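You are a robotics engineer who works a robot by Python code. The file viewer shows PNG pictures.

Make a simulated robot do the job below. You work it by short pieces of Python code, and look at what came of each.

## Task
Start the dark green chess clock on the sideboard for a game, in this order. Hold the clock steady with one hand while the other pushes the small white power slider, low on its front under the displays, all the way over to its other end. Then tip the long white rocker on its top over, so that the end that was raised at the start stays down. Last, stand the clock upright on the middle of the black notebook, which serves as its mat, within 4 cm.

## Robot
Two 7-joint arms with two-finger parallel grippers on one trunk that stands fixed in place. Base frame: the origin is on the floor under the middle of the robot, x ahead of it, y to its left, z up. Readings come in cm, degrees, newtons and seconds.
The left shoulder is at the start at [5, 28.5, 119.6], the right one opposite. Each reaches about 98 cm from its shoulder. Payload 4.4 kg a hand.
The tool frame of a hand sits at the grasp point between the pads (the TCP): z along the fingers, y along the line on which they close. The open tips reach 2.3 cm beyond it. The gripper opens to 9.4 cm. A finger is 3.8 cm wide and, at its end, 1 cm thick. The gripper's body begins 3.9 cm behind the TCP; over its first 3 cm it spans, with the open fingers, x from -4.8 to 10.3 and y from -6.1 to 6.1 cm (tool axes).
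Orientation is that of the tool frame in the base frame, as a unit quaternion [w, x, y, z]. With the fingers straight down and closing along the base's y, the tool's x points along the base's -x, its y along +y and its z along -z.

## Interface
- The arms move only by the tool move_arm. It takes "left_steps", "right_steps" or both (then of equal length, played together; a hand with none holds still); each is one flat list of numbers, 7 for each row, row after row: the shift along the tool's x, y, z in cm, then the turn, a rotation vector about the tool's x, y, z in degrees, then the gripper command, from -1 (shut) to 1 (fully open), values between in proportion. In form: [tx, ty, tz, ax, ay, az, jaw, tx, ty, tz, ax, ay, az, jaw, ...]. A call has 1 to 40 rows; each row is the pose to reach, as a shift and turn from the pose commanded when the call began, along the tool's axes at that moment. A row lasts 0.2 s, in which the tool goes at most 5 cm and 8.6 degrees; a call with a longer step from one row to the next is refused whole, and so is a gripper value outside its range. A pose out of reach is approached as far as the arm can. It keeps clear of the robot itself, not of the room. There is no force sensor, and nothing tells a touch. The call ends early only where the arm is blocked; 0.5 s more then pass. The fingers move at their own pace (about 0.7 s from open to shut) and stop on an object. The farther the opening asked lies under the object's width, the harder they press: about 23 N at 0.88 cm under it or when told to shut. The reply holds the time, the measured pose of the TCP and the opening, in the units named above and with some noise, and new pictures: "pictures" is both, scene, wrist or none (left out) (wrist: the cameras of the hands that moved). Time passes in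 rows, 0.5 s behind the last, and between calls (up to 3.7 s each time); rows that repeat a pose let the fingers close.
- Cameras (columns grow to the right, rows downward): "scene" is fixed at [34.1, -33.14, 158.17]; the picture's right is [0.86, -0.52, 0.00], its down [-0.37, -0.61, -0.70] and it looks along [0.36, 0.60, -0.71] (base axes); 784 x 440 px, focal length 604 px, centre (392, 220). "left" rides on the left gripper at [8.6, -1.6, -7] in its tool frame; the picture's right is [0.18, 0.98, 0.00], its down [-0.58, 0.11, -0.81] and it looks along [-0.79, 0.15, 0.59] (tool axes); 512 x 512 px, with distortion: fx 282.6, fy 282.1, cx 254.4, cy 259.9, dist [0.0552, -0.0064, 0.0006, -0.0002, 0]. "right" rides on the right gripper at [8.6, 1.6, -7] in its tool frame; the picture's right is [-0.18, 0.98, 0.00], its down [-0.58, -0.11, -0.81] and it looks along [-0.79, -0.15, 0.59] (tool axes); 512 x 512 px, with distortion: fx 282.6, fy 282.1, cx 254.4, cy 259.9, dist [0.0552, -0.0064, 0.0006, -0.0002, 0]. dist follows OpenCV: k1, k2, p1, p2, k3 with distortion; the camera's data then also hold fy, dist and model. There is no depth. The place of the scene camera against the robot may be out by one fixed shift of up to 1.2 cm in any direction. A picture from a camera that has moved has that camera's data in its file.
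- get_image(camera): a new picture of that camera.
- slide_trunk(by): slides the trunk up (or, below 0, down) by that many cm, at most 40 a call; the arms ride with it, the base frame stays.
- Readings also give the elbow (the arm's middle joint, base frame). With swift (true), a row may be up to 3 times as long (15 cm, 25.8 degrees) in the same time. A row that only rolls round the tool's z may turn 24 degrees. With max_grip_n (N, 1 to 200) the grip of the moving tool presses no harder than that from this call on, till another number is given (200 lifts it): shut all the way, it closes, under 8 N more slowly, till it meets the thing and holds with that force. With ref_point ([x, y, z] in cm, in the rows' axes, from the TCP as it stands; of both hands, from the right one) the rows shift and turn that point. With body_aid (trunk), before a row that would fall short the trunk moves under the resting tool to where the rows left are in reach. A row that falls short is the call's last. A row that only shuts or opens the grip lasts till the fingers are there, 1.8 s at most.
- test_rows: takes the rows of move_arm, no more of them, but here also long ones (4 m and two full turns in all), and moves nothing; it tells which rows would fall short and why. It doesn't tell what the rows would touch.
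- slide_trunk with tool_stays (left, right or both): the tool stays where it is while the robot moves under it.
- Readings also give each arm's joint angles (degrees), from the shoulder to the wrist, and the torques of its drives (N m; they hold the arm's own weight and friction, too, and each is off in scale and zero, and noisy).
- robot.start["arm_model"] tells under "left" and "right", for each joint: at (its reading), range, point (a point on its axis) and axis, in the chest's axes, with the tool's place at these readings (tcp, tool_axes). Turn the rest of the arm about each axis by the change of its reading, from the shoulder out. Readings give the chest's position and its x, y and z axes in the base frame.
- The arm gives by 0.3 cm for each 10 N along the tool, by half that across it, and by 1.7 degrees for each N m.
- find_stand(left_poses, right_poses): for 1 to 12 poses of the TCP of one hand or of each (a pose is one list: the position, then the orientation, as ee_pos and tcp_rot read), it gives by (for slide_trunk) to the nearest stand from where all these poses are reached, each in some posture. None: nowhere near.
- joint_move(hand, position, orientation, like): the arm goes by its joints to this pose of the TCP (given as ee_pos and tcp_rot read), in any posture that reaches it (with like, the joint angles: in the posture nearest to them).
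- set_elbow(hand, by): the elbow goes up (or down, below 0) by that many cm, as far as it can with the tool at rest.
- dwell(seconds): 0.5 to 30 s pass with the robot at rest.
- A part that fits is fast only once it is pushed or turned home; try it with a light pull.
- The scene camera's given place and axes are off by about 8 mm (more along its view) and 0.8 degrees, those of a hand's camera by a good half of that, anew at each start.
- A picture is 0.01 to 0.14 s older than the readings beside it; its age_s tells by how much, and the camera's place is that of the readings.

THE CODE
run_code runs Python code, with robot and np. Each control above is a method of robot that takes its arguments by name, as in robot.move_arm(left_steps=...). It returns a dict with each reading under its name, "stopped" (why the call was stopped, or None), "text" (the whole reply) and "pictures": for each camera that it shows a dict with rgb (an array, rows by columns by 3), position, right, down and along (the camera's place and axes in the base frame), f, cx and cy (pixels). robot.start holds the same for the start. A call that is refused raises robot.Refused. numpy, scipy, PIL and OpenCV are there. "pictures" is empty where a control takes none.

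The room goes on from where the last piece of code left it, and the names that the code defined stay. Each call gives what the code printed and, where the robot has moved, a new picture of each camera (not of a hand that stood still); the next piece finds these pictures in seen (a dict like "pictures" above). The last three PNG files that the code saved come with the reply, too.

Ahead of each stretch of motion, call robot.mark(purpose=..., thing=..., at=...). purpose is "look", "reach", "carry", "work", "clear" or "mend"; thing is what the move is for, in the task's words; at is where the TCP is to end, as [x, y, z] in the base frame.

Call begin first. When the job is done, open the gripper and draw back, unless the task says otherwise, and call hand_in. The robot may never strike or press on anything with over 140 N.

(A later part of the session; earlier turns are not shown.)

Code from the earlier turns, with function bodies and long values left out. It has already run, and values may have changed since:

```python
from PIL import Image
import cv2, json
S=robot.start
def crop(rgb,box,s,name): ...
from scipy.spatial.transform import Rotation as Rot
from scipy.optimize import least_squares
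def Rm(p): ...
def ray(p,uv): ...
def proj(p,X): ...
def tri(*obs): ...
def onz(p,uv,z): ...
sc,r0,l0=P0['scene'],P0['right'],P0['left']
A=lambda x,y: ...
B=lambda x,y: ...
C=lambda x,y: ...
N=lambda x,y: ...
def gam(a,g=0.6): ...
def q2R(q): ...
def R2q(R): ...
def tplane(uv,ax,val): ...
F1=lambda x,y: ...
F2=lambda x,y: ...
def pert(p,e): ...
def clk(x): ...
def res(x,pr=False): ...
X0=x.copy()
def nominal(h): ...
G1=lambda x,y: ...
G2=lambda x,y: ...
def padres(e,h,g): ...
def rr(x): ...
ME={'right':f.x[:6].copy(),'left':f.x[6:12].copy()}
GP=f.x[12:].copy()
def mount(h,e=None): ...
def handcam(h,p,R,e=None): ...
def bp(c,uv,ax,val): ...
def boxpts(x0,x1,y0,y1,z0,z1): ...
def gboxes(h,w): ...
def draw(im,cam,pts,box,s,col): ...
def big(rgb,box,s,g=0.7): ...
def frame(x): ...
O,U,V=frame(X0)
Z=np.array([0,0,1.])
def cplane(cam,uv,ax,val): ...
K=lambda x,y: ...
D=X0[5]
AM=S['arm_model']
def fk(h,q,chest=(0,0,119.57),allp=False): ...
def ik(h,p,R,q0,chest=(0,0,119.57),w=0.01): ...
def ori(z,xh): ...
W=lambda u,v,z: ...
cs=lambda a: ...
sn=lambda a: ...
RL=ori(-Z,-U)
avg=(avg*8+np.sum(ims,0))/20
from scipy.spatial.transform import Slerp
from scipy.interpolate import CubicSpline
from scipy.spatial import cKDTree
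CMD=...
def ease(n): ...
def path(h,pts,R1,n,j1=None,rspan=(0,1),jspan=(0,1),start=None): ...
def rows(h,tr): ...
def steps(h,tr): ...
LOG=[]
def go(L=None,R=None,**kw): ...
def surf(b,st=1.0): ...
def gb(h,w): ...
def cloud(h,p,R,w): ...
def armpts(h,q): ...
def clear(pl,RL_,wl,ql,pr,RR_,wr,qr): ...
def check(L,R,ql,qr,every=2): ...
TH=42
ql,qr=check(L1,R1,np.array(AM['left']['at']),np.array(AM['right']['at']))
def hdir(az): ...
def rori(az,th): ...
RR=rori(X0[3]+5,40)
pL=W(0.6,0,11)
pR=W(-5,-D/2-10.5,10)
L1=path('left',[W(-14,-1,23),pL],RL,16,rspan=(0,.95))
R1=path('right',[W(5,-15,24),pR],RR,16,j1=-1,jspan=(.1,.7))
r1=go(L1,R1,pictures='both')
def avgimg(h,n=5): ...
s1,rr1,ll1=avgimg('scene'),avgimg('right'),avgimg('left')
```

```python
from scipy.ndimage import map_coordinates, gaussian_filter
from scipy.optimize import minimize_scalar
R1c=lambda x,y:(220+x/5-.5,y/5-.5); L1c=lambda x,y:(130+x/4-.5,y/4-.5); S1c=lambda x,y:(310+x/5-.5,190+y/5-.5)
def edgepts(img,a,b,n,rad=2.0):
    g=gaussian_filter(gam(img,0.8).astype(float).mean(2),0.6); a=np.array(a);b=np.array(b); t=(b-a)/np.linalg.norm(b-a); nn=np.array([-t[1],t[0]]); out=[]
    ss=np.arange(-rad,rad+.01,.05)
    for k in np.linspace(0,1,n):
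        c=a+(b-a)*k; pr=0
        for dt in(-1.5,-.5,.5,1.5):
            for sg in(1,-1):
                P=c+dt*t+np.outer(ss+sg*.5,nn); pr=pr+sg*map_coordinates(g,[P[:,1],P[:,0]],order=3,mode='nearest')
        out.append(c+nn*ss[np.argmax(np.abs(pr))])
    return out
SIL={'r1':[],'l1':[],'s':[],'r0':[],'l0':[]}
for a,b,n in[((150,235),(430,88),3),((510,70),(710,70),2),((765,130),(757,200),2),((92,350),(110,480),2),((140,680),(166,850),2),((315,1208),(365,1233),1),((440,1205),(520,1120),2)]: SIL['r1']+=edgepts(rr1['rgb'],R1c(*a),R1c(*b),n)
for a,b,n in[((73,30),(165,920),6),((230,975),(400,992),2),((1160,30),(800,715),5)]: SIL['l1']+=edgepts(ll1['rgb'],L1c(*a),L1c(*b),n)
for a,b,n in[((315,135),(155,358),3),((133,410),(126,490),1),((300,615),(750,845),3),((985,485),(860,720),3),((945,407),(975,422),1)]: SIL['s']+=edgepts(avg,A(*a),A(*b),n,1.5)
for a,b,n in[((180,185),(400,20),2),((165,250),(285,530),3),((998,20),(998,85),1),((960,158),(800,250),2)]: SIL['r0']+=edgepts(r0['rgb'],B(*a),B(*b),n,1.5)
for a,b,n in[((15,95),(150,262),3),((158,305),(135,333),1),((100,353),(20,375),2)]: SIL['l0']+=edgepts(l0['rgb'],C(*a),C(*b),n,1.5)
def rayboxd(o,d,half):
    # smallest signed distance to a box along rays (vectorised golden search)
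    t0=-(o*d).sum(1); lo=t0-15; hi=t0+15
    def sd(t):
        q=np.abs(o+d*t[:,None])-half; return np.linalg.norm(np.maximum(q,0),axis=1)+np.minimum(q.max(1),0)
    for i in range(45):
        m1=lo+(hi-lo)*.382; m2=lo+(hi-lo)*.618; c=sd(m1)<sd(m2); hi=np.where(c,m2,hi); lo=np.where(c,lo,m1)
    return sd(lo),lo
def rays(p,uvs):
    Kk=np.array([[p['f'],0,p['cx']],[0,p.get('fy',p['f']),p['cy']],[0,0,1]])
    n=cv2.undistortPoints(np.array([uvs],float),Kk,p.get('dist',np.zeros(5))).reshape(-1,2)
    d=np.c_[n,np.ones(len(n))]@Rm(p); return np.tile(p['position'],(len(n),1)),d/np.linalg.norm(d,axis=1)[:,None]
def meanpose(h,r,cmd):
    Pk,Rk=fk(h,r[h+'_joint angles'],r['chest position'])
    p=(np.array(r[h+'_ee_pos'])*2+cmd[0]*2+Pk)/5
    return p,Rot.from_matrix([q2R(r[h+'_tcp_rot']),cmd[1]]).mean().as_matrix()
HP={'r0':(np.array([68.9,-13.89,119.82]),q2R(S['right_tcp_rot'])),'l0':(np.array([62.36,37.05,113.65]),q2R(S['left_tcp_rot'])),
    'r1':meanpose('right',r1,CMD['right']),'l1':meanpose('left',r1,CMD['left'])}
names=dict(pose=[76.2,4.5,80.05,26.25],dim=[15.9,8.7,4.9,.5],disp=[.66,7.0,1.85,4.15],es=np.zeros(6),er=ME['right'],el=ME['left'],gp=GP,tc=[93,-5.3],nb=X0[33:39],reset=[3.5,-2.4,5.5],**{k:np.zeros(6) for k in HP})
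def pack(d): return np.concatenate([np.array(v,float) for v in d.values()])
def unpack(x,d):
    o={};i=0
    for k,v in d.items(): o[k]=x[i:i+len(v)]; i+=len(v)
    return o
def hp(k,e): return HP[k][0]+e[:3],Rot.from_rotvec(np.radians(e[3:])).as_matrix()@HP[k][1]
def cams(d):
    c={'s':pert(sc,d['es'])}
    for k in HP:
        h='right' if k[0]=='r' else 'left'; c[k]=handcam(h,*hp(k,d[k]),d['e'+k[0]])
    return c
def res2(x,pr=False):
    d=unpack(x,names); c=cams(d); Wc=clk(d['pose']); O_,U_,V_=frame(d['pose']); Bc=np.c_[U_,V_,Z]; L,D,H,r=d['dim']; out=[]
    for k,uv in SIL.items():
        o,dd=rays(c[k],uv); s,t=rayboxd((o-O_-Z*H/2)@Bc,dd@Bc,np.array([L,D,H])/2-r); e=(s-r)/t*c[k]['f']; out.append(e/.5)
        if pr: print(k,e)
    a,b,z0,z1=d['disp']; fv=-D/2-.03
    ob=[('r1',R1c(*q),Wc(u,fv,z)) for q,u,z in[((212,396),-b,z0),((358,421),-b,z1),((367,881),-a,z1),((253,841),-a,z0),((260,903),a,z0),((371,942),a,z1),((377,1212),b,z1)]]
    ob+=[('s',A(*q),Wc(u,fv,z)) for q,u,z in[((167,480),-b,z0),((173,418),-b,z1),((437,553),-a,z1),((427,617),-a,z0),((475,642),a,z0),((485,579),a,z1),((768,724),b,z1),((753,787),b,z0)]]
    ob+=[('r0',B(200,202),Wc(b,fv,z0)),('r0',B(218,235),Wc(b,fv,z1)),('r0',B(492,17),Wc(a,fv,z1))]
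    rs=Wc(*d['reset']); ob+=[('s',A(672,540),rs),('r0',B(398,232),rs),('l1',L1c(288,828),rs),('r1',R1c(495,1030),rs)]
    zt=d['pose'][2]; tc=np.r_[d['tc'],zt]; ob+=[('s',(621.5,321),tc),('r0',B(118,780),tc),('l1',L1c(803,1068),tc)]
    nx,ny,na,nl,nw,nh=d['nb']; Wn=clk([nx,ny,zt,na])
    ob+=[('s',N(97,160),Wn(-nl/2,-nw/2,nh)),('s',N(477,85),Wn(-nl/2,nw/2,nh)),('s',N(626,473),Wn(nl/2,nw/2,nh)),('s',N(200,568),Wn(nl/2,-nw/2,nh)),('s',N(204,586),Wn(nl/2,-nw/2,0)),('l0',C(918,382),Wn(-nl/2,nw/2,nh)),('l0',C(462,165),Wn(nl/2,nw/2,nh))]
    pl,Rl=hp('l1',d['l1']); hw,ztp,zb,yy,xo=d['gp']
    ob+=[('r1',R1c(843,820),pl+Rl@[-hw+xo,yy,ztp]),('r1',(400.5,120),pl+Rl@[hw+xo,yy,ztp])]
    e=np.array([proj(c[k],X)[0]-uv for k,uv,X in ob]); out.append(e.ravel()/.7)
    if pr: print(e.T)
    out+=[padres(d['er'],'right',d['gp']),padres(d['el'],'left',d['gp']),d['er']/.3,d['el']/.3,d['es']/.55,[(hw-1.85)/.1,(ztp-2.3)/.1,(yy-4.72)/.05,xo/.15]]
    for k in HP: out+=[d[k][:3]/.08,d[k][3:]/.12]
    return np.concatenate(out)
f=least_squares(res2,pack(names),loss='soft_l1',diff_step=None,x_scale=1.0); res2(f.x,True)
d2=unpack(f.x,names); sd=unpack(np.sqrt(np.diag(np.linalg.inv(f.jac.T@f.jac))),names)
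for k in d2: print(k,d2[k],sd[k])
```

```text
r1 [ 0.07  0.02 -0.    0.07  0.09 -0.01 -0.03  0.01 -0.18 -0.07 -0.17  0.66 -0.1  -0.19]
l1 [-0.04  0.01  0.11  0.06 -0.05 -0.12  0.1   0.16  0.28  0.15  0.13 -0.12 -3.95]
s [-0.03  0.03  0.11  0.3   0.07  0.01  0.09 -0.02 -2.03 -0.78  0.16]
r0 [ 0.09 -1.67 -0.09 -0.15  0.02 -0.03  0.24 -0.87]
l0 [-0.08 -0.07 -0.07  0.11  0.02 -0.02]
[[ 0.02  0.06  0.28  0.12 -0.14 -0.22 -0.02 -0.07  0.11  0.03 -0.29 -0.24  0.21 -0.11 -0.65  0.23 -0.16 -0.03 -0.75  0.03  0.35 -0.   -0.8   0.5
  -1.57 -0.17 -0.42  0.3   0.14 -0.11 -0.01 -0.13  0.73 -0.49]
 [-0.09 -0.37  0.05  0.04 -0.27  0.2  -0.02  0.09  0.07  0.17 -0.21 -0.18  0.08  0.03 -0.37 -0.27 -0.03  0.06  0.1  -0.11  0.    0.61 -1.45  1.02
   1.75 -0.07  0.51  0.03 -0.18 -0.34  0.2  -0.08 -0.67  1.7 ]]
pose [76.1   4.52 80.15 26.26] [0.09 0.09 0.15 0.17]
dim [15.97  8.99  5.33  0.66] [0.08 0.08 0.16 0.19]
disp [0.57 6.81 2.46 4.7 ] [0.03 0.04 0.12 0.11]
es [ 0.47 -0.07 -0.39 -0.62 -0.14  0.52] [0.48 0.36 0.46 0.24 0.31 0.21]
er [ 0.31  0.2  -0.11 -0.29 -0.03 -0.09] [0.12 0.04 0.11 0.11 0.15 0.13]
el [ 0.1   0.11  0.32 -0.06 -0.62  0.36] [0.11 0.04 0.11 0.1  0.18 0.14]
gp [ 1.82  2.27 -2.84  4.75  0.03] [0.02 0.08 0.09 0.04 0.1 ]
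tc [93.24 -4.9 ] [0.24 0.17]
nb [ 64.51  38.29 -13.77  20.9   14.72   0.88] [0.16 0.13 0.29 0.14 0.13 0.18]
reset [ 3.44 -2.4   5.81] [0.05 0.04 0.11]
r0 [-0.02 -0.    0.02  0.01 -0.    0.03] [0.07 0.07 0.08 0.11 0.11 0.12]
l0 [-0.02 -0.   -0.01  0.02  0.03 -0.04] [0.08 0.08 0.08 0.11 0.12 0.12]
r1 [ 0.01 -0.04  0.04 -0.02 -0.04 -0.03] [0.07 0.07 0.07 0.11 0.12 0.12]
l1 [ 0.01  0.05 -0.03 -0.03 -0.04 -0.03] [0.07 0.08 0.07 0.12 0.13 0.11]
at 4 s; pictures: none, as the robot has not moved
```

```python
SIL['l1'].pop(-1); SIL['s'].pop(9); SIL['s'].pop(8); SIL['r0'].pop(7); SIL['r0'].pop(1); SIL['r1'].pop(11)
def cornerpt(img,c,nrm,rad=2):
    g=gaussian_filter(gam(img,0.8).astype(float).mean(2),0.4); nn=np.array(nrm,float); nn/=np.linalg.norm(nn); ss=np.arange(-rad,rad,.05); pr=0
    for sg in(1,-1):
        P=np.array(c)+np.outer(ss+sg*.5,nn); pr=pr+sg*map_coordinates(g,[P[:,1],P[:,0]],order=3)
    return np.array(c)+nn*ss[np.argmax(abs(pr))]
SIL['r1']+=[cornerpt(rr1['rgb'],R1c(*c),n) for c,n in[((760,77),(1,-1)),((93,272),(-1,-.6)),((400,1243),(0,1))]]
SIL['l1']+=[cornerpt(ll1['rgb'],L1c(173,963),(-1,1))]
f=least_squares(res2,f.x,loss='soft_l1'); res2(f.x,True)
d2=unpack(f.x,names); sd=unpack(np.sqrt(np.diag(np.linalg.inv(f.jac.T@f.jac))),names)
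for k in d2: print(k,d2[k],sd[k])
c2=cams(d2); O,U,V=frame(d2['pose']); CB=np.c_[U,V,Z]; Lc,D,H,rad=d2['dim']
pl,Rl=hp('l1',d2['l1']); print('left TCP in clock',CB.T@(pl-O),np.degrees(Rot.from_matrix(Rl@ori(-Z,-U).T).as_rotvec()),'cmd',CB.T@(CMD['left'][0]-O))
loc=lambda X:CB.T@(X-O)
print('knob roots',[cplane(c2['r1'],R1c(*q),1,-D/2) for q in[(150,520),(160,595),(118,514)]])
print('labels',[cplane(c2['r1'],R1c(*q),1,-D/2) for q in[(190,525),(205,655),(208,678),(216,762)]])
print('knob tip tri',loc(tri((c2['r1'],R1c(98,578)),(c2['s'],(438+385/28-.5,314+470/28-.5)))[0]))
print('rocker',[loc(tri(*o)[0]) for o in[[(c2['l1'],L1c(440,1055)),(c2['s'],A(872,470)),(c2['r0'],B(325,443))],[(c2['l1'],L1c(635,1078)),(c2['s'],A(925,369)),(c2['r0'],B(365,540))],[(c2['r1'],R1c(662,328)),(c2['s'],A(300,236))],[(c2['r1'],R1c(782,240)),(c2['s'],A(366,143))]]])
Image.fromarray(big(rr1['rgb'],(228,96,276,160),16)).save('a.png')
```

```text
r1 [ 0.04  0.   -0.02 -0.    0.01  0.   -0.02 -0.03 -0.22 -0.1  -0.2  -0.14 -0.23  0.11  0.1   0.17]
l1 [-0.07 -0.02  0.09  0.05 -0.05 -0.11 -0.01  0.06  0.17  0.03 -0.01 -0.27  0.2 ]
s [-0.    0.04  0.07  0.14 -0.04 -0.11 -0.04 -0.4  -0.05]
r0 [-0.01 -0.09 -0.15  0.01 -0.12  0.15]
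l0 [-0.09 -0.07 -0.06  0.05  0.01 -0.02]
[[ 0.07  0.1   0.32  0.15 -0.11 -0.18  0.01  0.05  0.2   0.17 -0.12 -0.08  0.35  0.11 -0.41  0.19 -0.21 -0.07 -0.58 -0.01  0.35  0.09 -0.59  0.64
  -1.72 -0.12 -0.37  0.34  0.12 -0.15  0.06 -0.21  0.81 -0.4 ]
 [-0.05 -0.33 -0.03 -0.03 -0.39  0.08 -0.16  0.14  0.07  0.21 -0.12 -0.09  0.12  0.11 -0.24 -0.26 -0.02  0.09  0.12 -0.15 -0.05  0.65 -1.43  0.8
   1.77 -0.02  0.51 -0.02 -0.18 -0.47  0.16 -0.07 -0.54  1.87]]
pose [76.11  4.51 80.2  26.25] [0.09 0.09 0.12 0.17]
dim [15.95  8.97  5.23  0.53] [0.07 0.06 0.08 0.08]
disp [0.56 6.81 2.39 4.64] [0.03 0.04 0.06 0.06]
es [ 0.64 -0.22 -0.58 -0.49 -0.11  0.61] [0.51 0.37 0.51 0.26 0.33 0.22]
er [ 0.3   0.2  -0.12 -0.28 -0.03 -0.08] [0.12 0.04 0.11 0.11 0.15 0.13]
el [ 0.08  0.11  0.3  -0.07 -0.6   0.36] [0.11 0.04 0.11 0.1  0.18 0.14]
gp [ 1.82  2.27 -2.84  4.76  0.01] [0.02 0.08 0.09 0.04 0.1 ]
tc [93.18 -4.89] [0.22 0.18]
nb [ 64.51  38.29 -13.72  20.91  14.71   0.85] [0.16 0.13 0.29 0.14 0.13 0.18]
reset [ 3.44 -2.4   5.76] [0.05 0.04 0.08]
r0 [-0.01 -0.    0.01  0.   -0.01  0.04] [0.07 0.07 0.08 0.11 0.11 0.12]
l0 [-0.01  0.   -0.01  0.02  0.02 -0.02] [0.08 0.08 0.08 0.11 0.12 0.11]
r1 [-0.   -0.04  0.04 -0.02 -0.03 -0.04] [0.07 0.07 0.07 0.11 0.12 0.12]
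l1 [ 0.02  0.04 -0.03 -0.02 -0.03 -0.06] [0.07 0.07 0.07 0.12 0.12 0.13]
left TCP in clock [ 0.59  0.02 10.76] [-0.09  0.08  0.02] cmd [ 0.66  0.09 10.85]
knob roots [array([-5.14, -4.48,  1.  ]), array([-4.13, -4.48,  1.  ]), array([-5.12, -4.48,  0.39])]
labels [array([-5.19, -4.48,  1.74]), array([-3.41, -4.48,  1.75]), array([-3.07, -4.48,  1.76]), array([-1.73, -4.48,  1.74])]
knob tip tri [-4.76 -5.53  0.84]
rocker [array([6.39, 0.22, 7.34]), array([6.32, 3.27, 7.36]), array([-6.45,  0.12,  6.1 ]), array([-6.48,  3.2 ,  6.14])]
at 4 s; pictures: a.png
```

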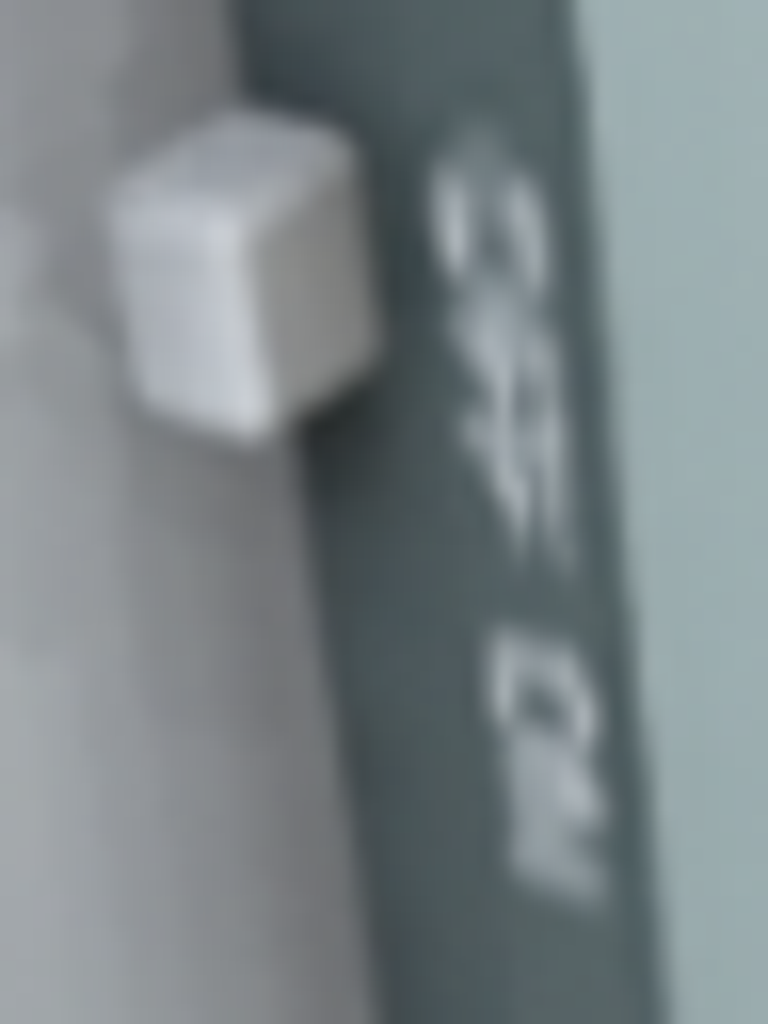

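```python
W=lambda u,v,z:O+u*U+v*V+z*Z
pG=W(0.65,0.06,4.5)
L2=path('left',[pG],RL,8)
L2+=[[pG,RL,1.0],[pG,RL,-1.0],[pG,RL,-1.0]]
robot.mark(purpose='reach',thing='dark green chess clock',at=[float(v) for v in pG])
r2=go(L2,pictures='both')
rr2=avgimg('right'); Image.fromarray(big(rr2['rgb'],(220,0,460,280),4)).save('a.png')
```

```text
clock: 6.5
left_ee_pos: [76.53, 4.12, 84.67]
left_tcp_rot: [0.0, 0.528, 0.849, 0.0]
left_grip_width: 8.97
left_joint angles: [72.1, 2.3, -81.6, 42.8, 72.3, -81.9, -23.4]
left_joint torques: [40.31, -0.57, 8.84, 2.58, 0.12, -0.73, -0.15]
left_elbow: [44.88, 28.3, 107.07]
right_ee_pos: [60.69, 2.32, 90.18]
right_tcp_rot: [0.206, 0.445, 0.79, 0.368]
right_grip_width: 0.0
right_joint angles: [56.5, 21.9, -77.7, 102.0, -158.3, 60.6, -37.0]
right_joint torques: [23.66, 0.64, 10.12, 4.0, -0.82, -0.35, 0.35]
right_elbow: [38.55, -42.39, 98.25]
left joints allow a turn about the tool's z of: [150.0, -200.0]
trunk travel left (down, up): [-27.5, 28.8]
chest position: [-0.06, 0.1, 119.68]
chest axes: [[1.0, 0.0, 0.0], [0.0, 1.0, 0.0], [0.0, 0.0, 1.0]]
left err [ 0.07  0.17 -0.03] [ 0.  0. -0.]
right err [ 0.   -0.09  0.13] [0.04 0.16 0.02]
at 7 s; pictures: scene, left, a.png
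```

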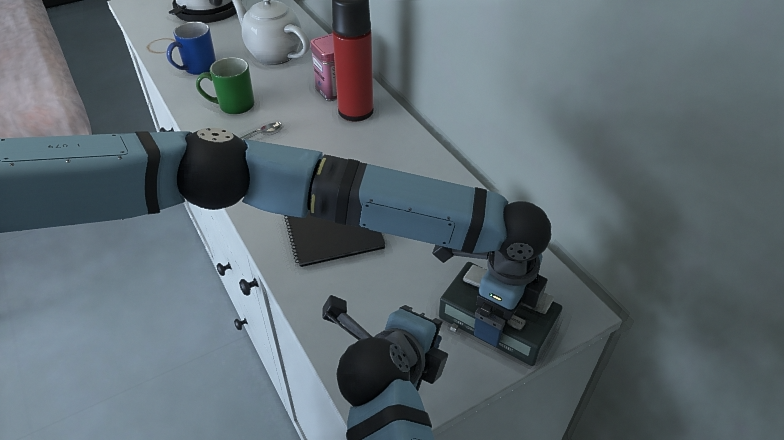

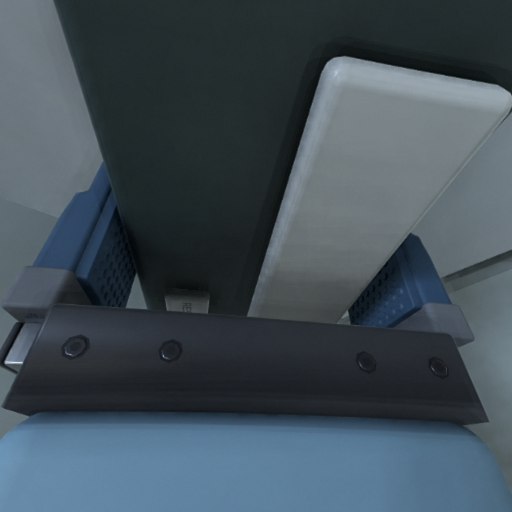

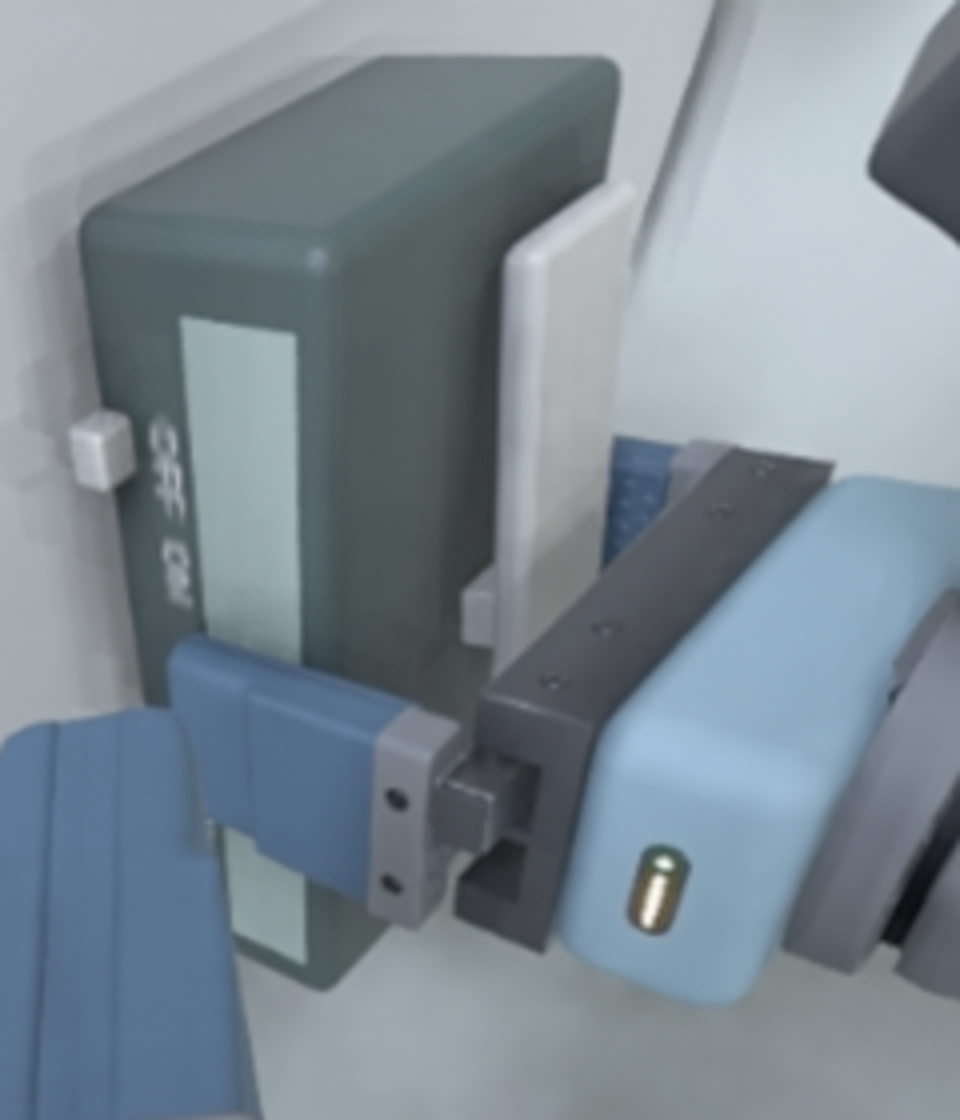

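```python
LIFT=5.0
pH=pG+Z*LIFT
tipc=W(-7.6,-D/2-3.3+.1,LIFT+0.3)
pR2=tipc-2.3*RR[:,2]
L3=path('left',[pH],RL,7); L3+=[L3[-1]]*2
R3=path('right',[pR2],RR,9)
check(L3,R3,np.array(r2['left_joint angles']),np.array(r2['right_joint angles']))
print(proj(handcam('right',pR2,RR,d2['er']),[W(-4.65,-D/2-.5,LIFT+.7),W(-2.3,-D/2-.5,LIFT+.7)]))
robot.mark(purpose='reach',thing='small white power slider',at=[float(v) for v in pR2])
r3=go(L3,R3,pictures='both')
rr3=avgimg('right'); Image.fromarray(big(rr3['rgb'],(180,0,440,280),4)).save('a.png')
```

```text
0 [ 7.3   5.96 16.77 10.45  2.59  7.44] [ 72.   2. -82.  43.  72. -82. -23.] [  57.   21.  -78.  101. -158.   60.  -37.] 0.0
2 [ 6.63  6.44 15.22  9.7   4.21  6.75] [ 73.   3. -81.  45.  73. -84. -22.] [  57.   20.  -78.   99. -159.   59.  -37.] 0.0
4 [ 6.77  7.26 13.55  8.92  6.1   5.84] [ 75.   4. -81.  46.  73. -85. -22.] [  57.   17.  -78.   95. -159.   58.  -38.] 0.0
6 [ 5.67  7.55 12.23  8.25  7.2   5.  ] [ 75.   4. -80.  47.  74. -86. -21.] [  57.   15.  -79.   92. -159.   57.  -38.] 0.0
8 [ 5.16  7.32 11.53  7.69  7.2   4.53] [ 75.   4. -80.  47.  74. -86. -21.] [  57.   14.  -79.   90. -159.   56.  -38.] 0.0
[[293.42 226.78]
 [294.25 253.8 ]]
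clock: 8.6
left_ee_pos: [76.28, 4.05, 89.62]
left_tcp_rot: [0.0, 0.528, 0.849, 0.0]
left_grip_width: 8.97
left_joint angles: [75.7, 4.4, -81.5, 47.9, 74.5, -85.8, -20.8]
left_joint torques: [42.22, 0.15, 11.07, 2.61, 0.28, -0.48, -0.16]
left_elbow: [45.86, 30.16, 109.32]
right_ee_pos: [64.46, 7.06, 86.99]
right_tcp_rot: [0.207, 0.446, 0.789, 0.367]
right_grip_width: 0.0
right_joint angles: [56.7, 14.2, -78.6, 89.8, -159.1, 56.1, -38.3]
right_joint torques: [26.59, -0.85, 9.47, 4.25, -0.85, -0.29, 0.35]
right_elbow: [39.6, -36.95, 97.02]
left joints allow a turn about the tool's z of: [150.0, -200.0]
right joints allow a turn about the tool's z of: [220.0, -210.0]
trunk travel left (down, up): [-27.5, 28.8]
chest position: [0.09, 0.03, 119.53]
chest axes: [[1.0, 0.0, -0.0004], [0.0, 1.0, -0.0001], [0.0004, 0.0001, 1.0]]
left err [-0.18  0.1  -0.08] [ 0.  0. -0.]
right err [0.1  0.05 0.01] [-0.03  0.13 -0.19]
at 9 s; pictures: scene, right, left, a.png
```

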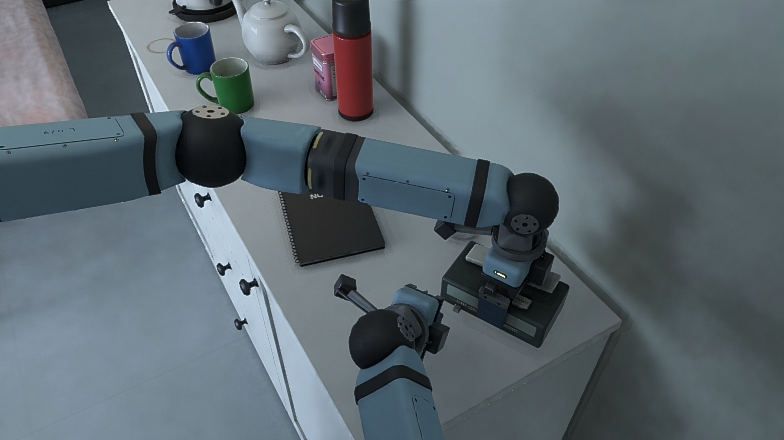

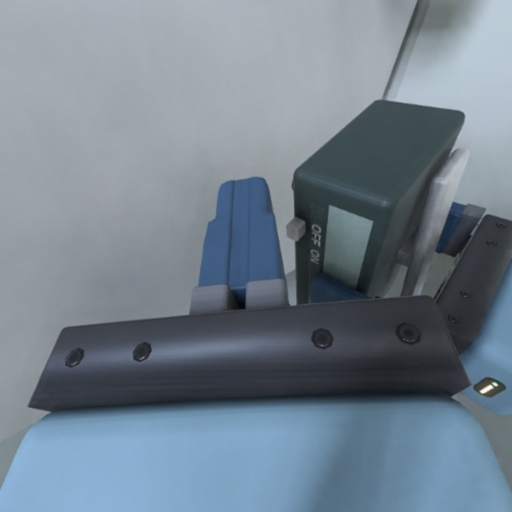

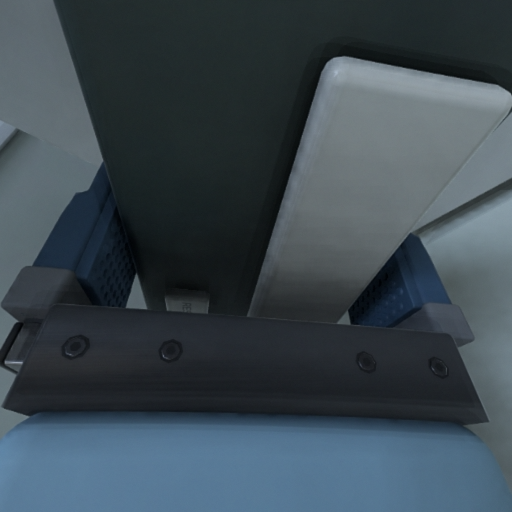

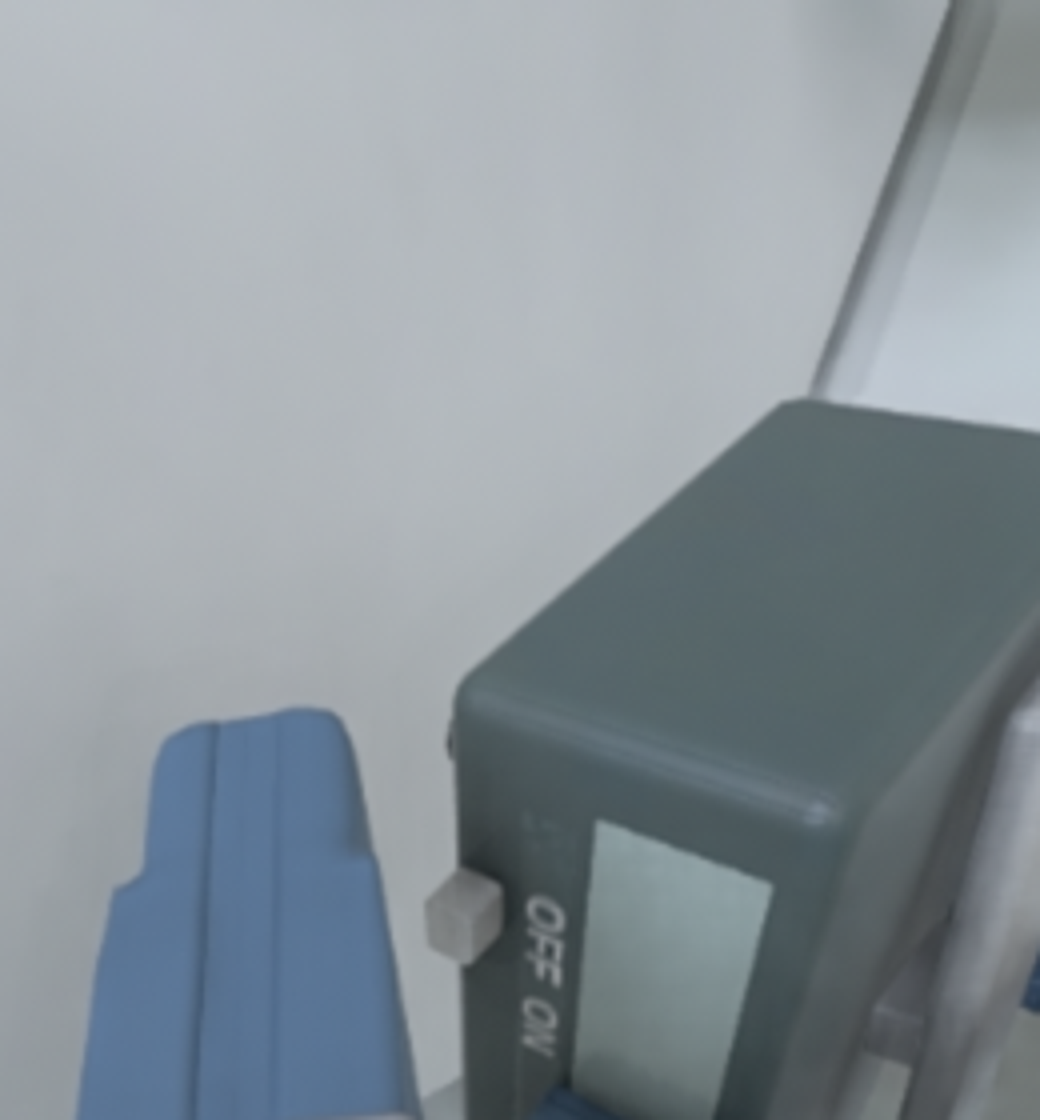

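```python
R3c=lambda x,y:(180+x/4-.5,y/4-.5)
sil=[]
for a,b,n in[((490,660),(760,425),3),((850,405),(1020,430),2),((456,790),(457,850),1),((462,990),(464,1070),2)]: sil+=edgepts(rr3['rgb'],R3c(*a),R3c(*b),n)
a_,b_,z0,z1=d2['disp']
def fitclock(cam,sil,pts,O0,B0,pr=True,sp=.25,sr=.7):
    def pose(e): return O0+B0@e[:3],B0@Rot.from_rotvec(np.radians(e[3:])).as_matrix()
    def r(e):
        O_,B_=pose(e); out=[e[:3]/sp,e[3:]/sr]
        if len(sil):
            o,dd=rays(cam,sil); s,t=rayboxd((o-O_)@B_-Z*H/2,dd@B_,np.array([Lc,D,H])/2-rad); out.append((s-rad)/t*cam['f']/.5)
        out+=[(proj(cam,O_+B_@np.array(X))[0]-uv)/.6 for uv,X in pts]
        return np.concatenate(out)
    f=least_squares(r,np.zeros(6),loss='soft_l1')
    if pr: print('fit',f.x,f.fun[6:])
    return pose(f.x)
fv=-D/2-.03
cam3=handcam('right',*CMD['right'][:2],d2['er'])
O3,B3=fitclock(cam3,sil,[(R3c(597,820),(-b_,fv,z0)),(R3c(773,884),(-b_,fv,z1))],O+Z*LIFT,CB)
def cpl(cam,uv,ax,val,O_,B_):
    o,d=ray(cam,uv); o=B_.T@(o-O_); d=B_.T@d; return o+d*(val-o[ax])/d[ax]
print('knob root',[cpl(cam3,R3c(*q),1,-D/2,O3,B3) for q in[(463,866),(501,881),(502,928)]])
print('knob on left face',[cpl(cam3,R3c(*q),0,-5.15,O3,B3) for q in[(423,902),(463,918),(501,881),(463,866)]])
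print('labels',[cpl(cam3,R3c(*q),1,-D/2,O3,B3) for q in[(548,898),(540,985),(540,998),(537,1055)]])
print('finger',[bp(mount('right',d2['er']),R3c(*q),0,1.75) for q in[(160,745),(185,725),(220,722),(280,712),(325,709),(347,725),(372,855),(113,890)]])
box=(260,160,400,300); im=big(rr3['rgb'],box,8)
draw(im,cam3,boxpts(-5.15,-4.15,-D/2-1,-D/2,.35,1.05)@B3.T+O3,box,8,(255,255,0)); Image.fromarray(im).save('a.png')
print('tip centre in clock',B3.T@(CMD['right'][0]+2.3*RR[:,2]-O3))
```

```text
fit [0.11 0.08 0.09 0.29 0.08 0.25] [ 0.03 -0.05 -0.24  0.07  0.38 -0.26  0.    0.22 -0.36 -0.82  0.55  0.48]
knob root [array([-5.05, -4.48,  0.36]), array([-5.08, -4.48,  1.01]), array([-4.16, -4.48,  1.03])]
knob on left face [array([-5.15, -5.47,  0.39]), array([-5.15, -5.43,  1.04]), array([-5.15, -4.55,  1.05]), array([-5.15, -4.58,  0.43])]
labels [array([-5.14, -4.48,  1.77]), array([-3.34, -4.48,  1.71]), array([-3.05, -4.48,  1.73]), array([-1.67, -4.48,  1.72])]
finger [array([ 1.75, -0.92,  2.16]), array([ 1.75, -0.68,  2.42]), array([ 1.75, -0.31,  2.38]), array([1.75, 0.32, 2.39]), array([1.75, 0.78, 2.33]), array([1.75, 1.  , 2.03]), array([1.75, 1.17, 0.19]), array([ 1.75, -1.24,  0.19])]
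tip centre in clock [-7.75 -7.73  0.24]
at 9 s; pictures: a.png
```

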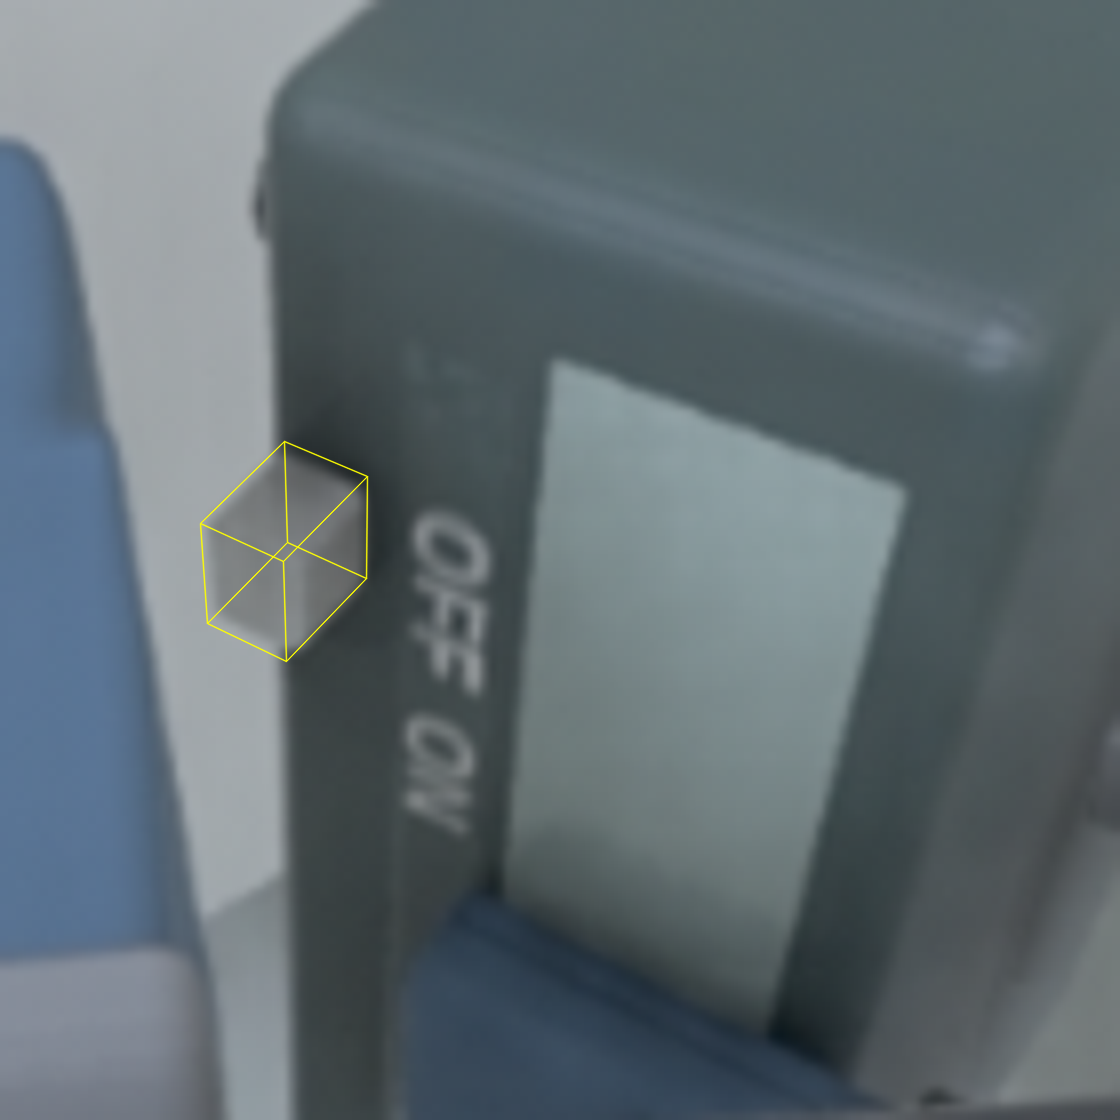

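```python
W3=lambda u,v,z:O3+B3@np.array([u,v,z])
def tcpfor(u,v,z): return W3(u,v,z)-2.3*RR[:,2]
vv=-D/2-0.92
R4=path('right',[tcpfor(-7.7,vv,0.02)],RR,4)
R4+=[[tcpfor(u,vv,0.02),RR,-1] for u in(-7.4,-7.0,-6.6,-6.2,-5.8,-5.5,-5.35)]
robot.mark(purpose='work',thing='small white power slider',at=[float(v) for v in R4[-1][0]])
r4=go(R=R4,pictures='both')
rr4=avgimg('right'); ll4=avgimg('left'); s4=avgimg('scene')
Image.fromarray(big(rr4['rgb'],(180,100,420,320),4)).save('a.png')
Image.fromarray(big(s4['rgb'],(410,240,590,370),6)).save('b.png')
Image.fromarray(np.clip(128+2*(ll4['rgb']-r3['pictures']['left']['rgb']),0,255).astype(np.uint8)).save('c.png')
```

```text
clock: 11.3
left_ee_pos: [76.34, 3.91, 89.65]
left_tcp_rot: [0.002, 0.526, 0.85, -0.001]
left_grip_width: 8.97
left_joint angles: [75.7, 4.4, -81.4, 47.8, 74.5, -85.5, -20.5]
left_joint torques: [41.15, 1.87, 10.28, 1.9, 0.12, -1.28, -0.16]
left_elbow: [45.83, 29.88, 109.11]
right_ee_pos: [67.45, 6.02, 86.81]
right_tcp_rot: [0.206, 0.446, 0.79, 0.367]
right_grip_width: 0.0
right_joint angles: [58.1, 14.1, -78.1, 85.3, -156.1, 52.4, -41.2]
right_joint torques: [26.44, 2.29, 10.25, 1.75, -0.93, 0.11, 0.2]
right_elbow: [40.11, -36.75, 98.12]
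right joints allow a turn about the tool's z of: [230.0, -210.0]
trunk travel left (down, up): [-27.5, 28.8]
chest position: [0.08, 0.02, 119.53]
chest axes: [[1.0, 0.0, -0.0003], [0.0, 1.0, 0.0], [0.0003, 0.0, 1.0]]
left err [-0.12 -0.04 -0.05] [-0.22 -0.13  0.25]
right err [-0.06  0.12  0.04] [-0.02  0.25 -0.09]
at 11 s; pictures: scene, right, a.png, b.png, c.png
```

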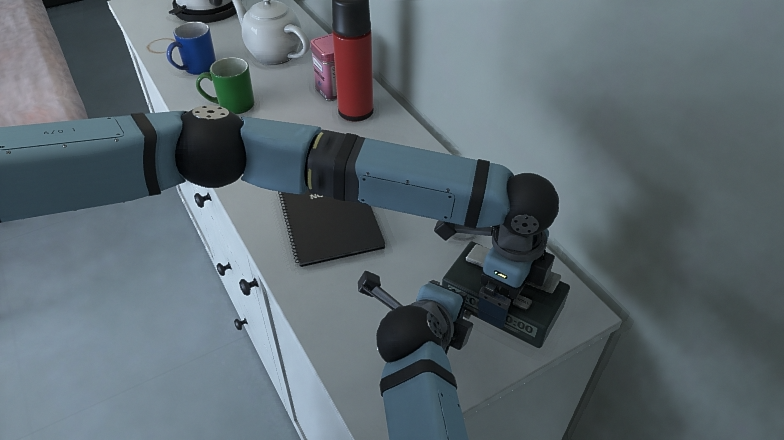

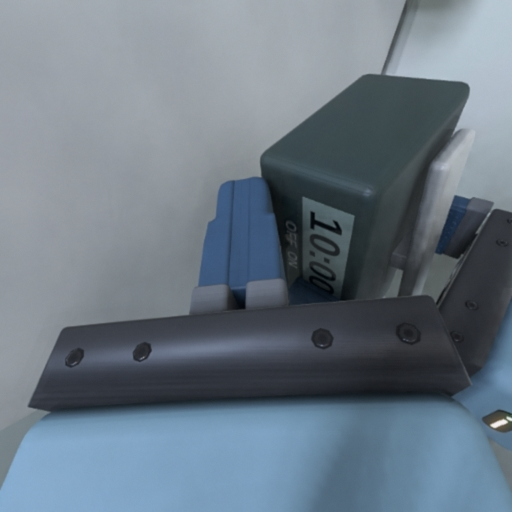

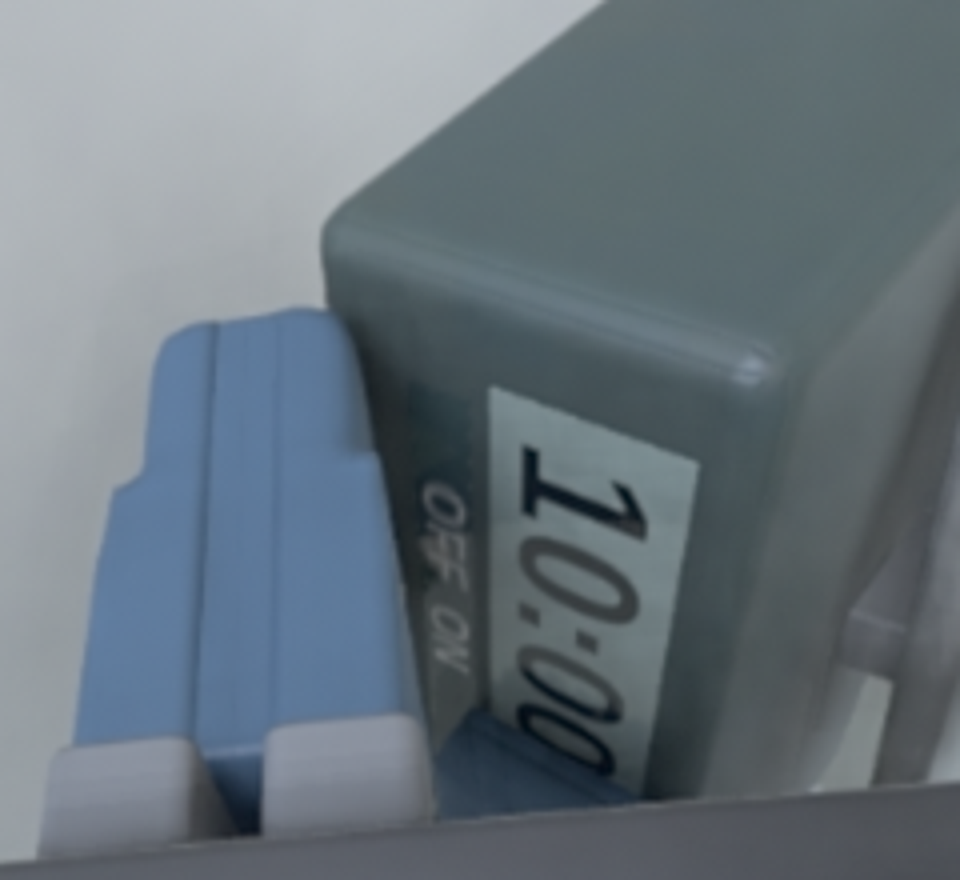

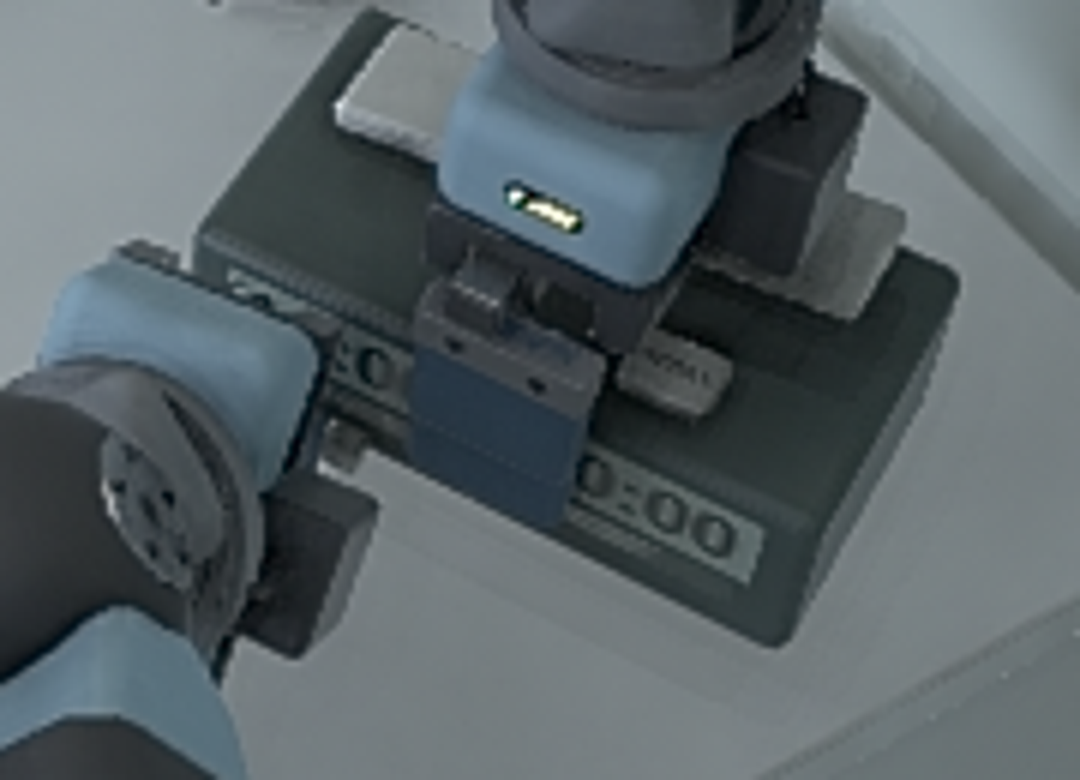

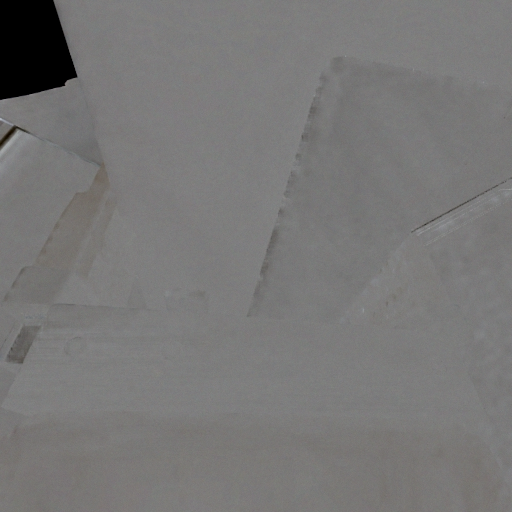

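```python
R4c=lambda x,y:(180+x/4-.5,100+y/4-.5)
def tip_in_clock(img,c0,c1,segs):
    sil=[]
    for a,b,n in segs: sil+=edgepts(img,a,b,n,3)
    cam=handcam('right',*CMD['right'][:2],d2['er'])
    O_,B_=fitclock(cam,sil,[(c0,(-b_,fv,z0)),(c1,(-b_,fv,z1))],O3,B3)
    return B_.T@(CMD['right'][0]+CMD['right'][1]@[-1.85,0.6,2.3]-O_)
print('pushing corner',tip_in_clock(rr4['rgb'],R4c(489,386),R4c(700,464),[(R4c(360,195),R4c(580,20),3),((375,74.5),(455,81),2)]))
R5=[[tcpfor(u,vv,0.02),RR,-1] for u in(-5.25,-5.12,-5.05)]
robot.mark(purpose='work',thing='small white power slider',at=[float(v) for v in R5[-1][0]])
r5=go(R=R5,pictures='both')
rr5=avgimg('right'); ll5=avgimg('left'); s5=avgimg('scene')
Image.fromarray(big(rr5['rgb'],(180,100,420,320),4)).save('a.png')
Image.fromarray(np.hstack([big(s['rgb'],(445,290,495,335),11) for s in(s4,s5)])).save('b.png')
Image.fromarray(np.clip(128+2*(rr5['rgb']-rr4['rgb']),0,255).astype(np.uint8)).save('c.png')
```

```text
fit [ 0.24 -0.05 -0.09  0.01 -0.35  0.18] [ 0.22 -0.05 -0.06 -0.16  0.19 -0.38 -0.6   0.28  0.33]
pushing corner [-3.79 -4.8   0.6 ]
clock: 12.4
left_ee_pos: [76.4, 3.87, 89.68]
left_tcp_rot: [0.005, 0.524, 0.852, -0.002]
left_grip_width: 8.97
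left_joint angles: [75.6, 4.4, -81.3, 47.9, 74.4, -85.3, -20.3]
left_joint torques: [40.48, 2.89, 9.8, 1.85, 0.08, -2.22, -0.4]
left_elbow: [45.83, 29.88, 109.11]
right_ee_pos: [67.54, 5.91, 86.81]
right_tcp_rot: [0.204, 0.444, 0.791, 0.369]
right_grip_width: 0.0
right_joint angles: [58.2, 14.3, -78.1, 85.3, -155.7, 52.1, -41.5]
right_joint torques: [28.1, 3.98, 11.42, 0.53, -1.53, 0.38, 0.27]
right_elbow: [40.33, -37.06, 98.23]
right joints allow a turn about the tool's z of: [230.0, -210.0]
trunk travel left (down, up): [-27.5, 28.8]
chest position: [0.08, 0.02, 119.53]
chest axes: [[1.0, 0.0, -0.0003], [0.0, 1.0, 0.0], [0.0003, 0.0, 1.0]]
left err [-0.06 -0.08 -0.02] [-0.5  -0.37  0.57]
right err [-0.1   0.28  0.04] [0.17 0.27 0.27]
at 12 s; pictures: scene, a.png, b.png, c.png
```

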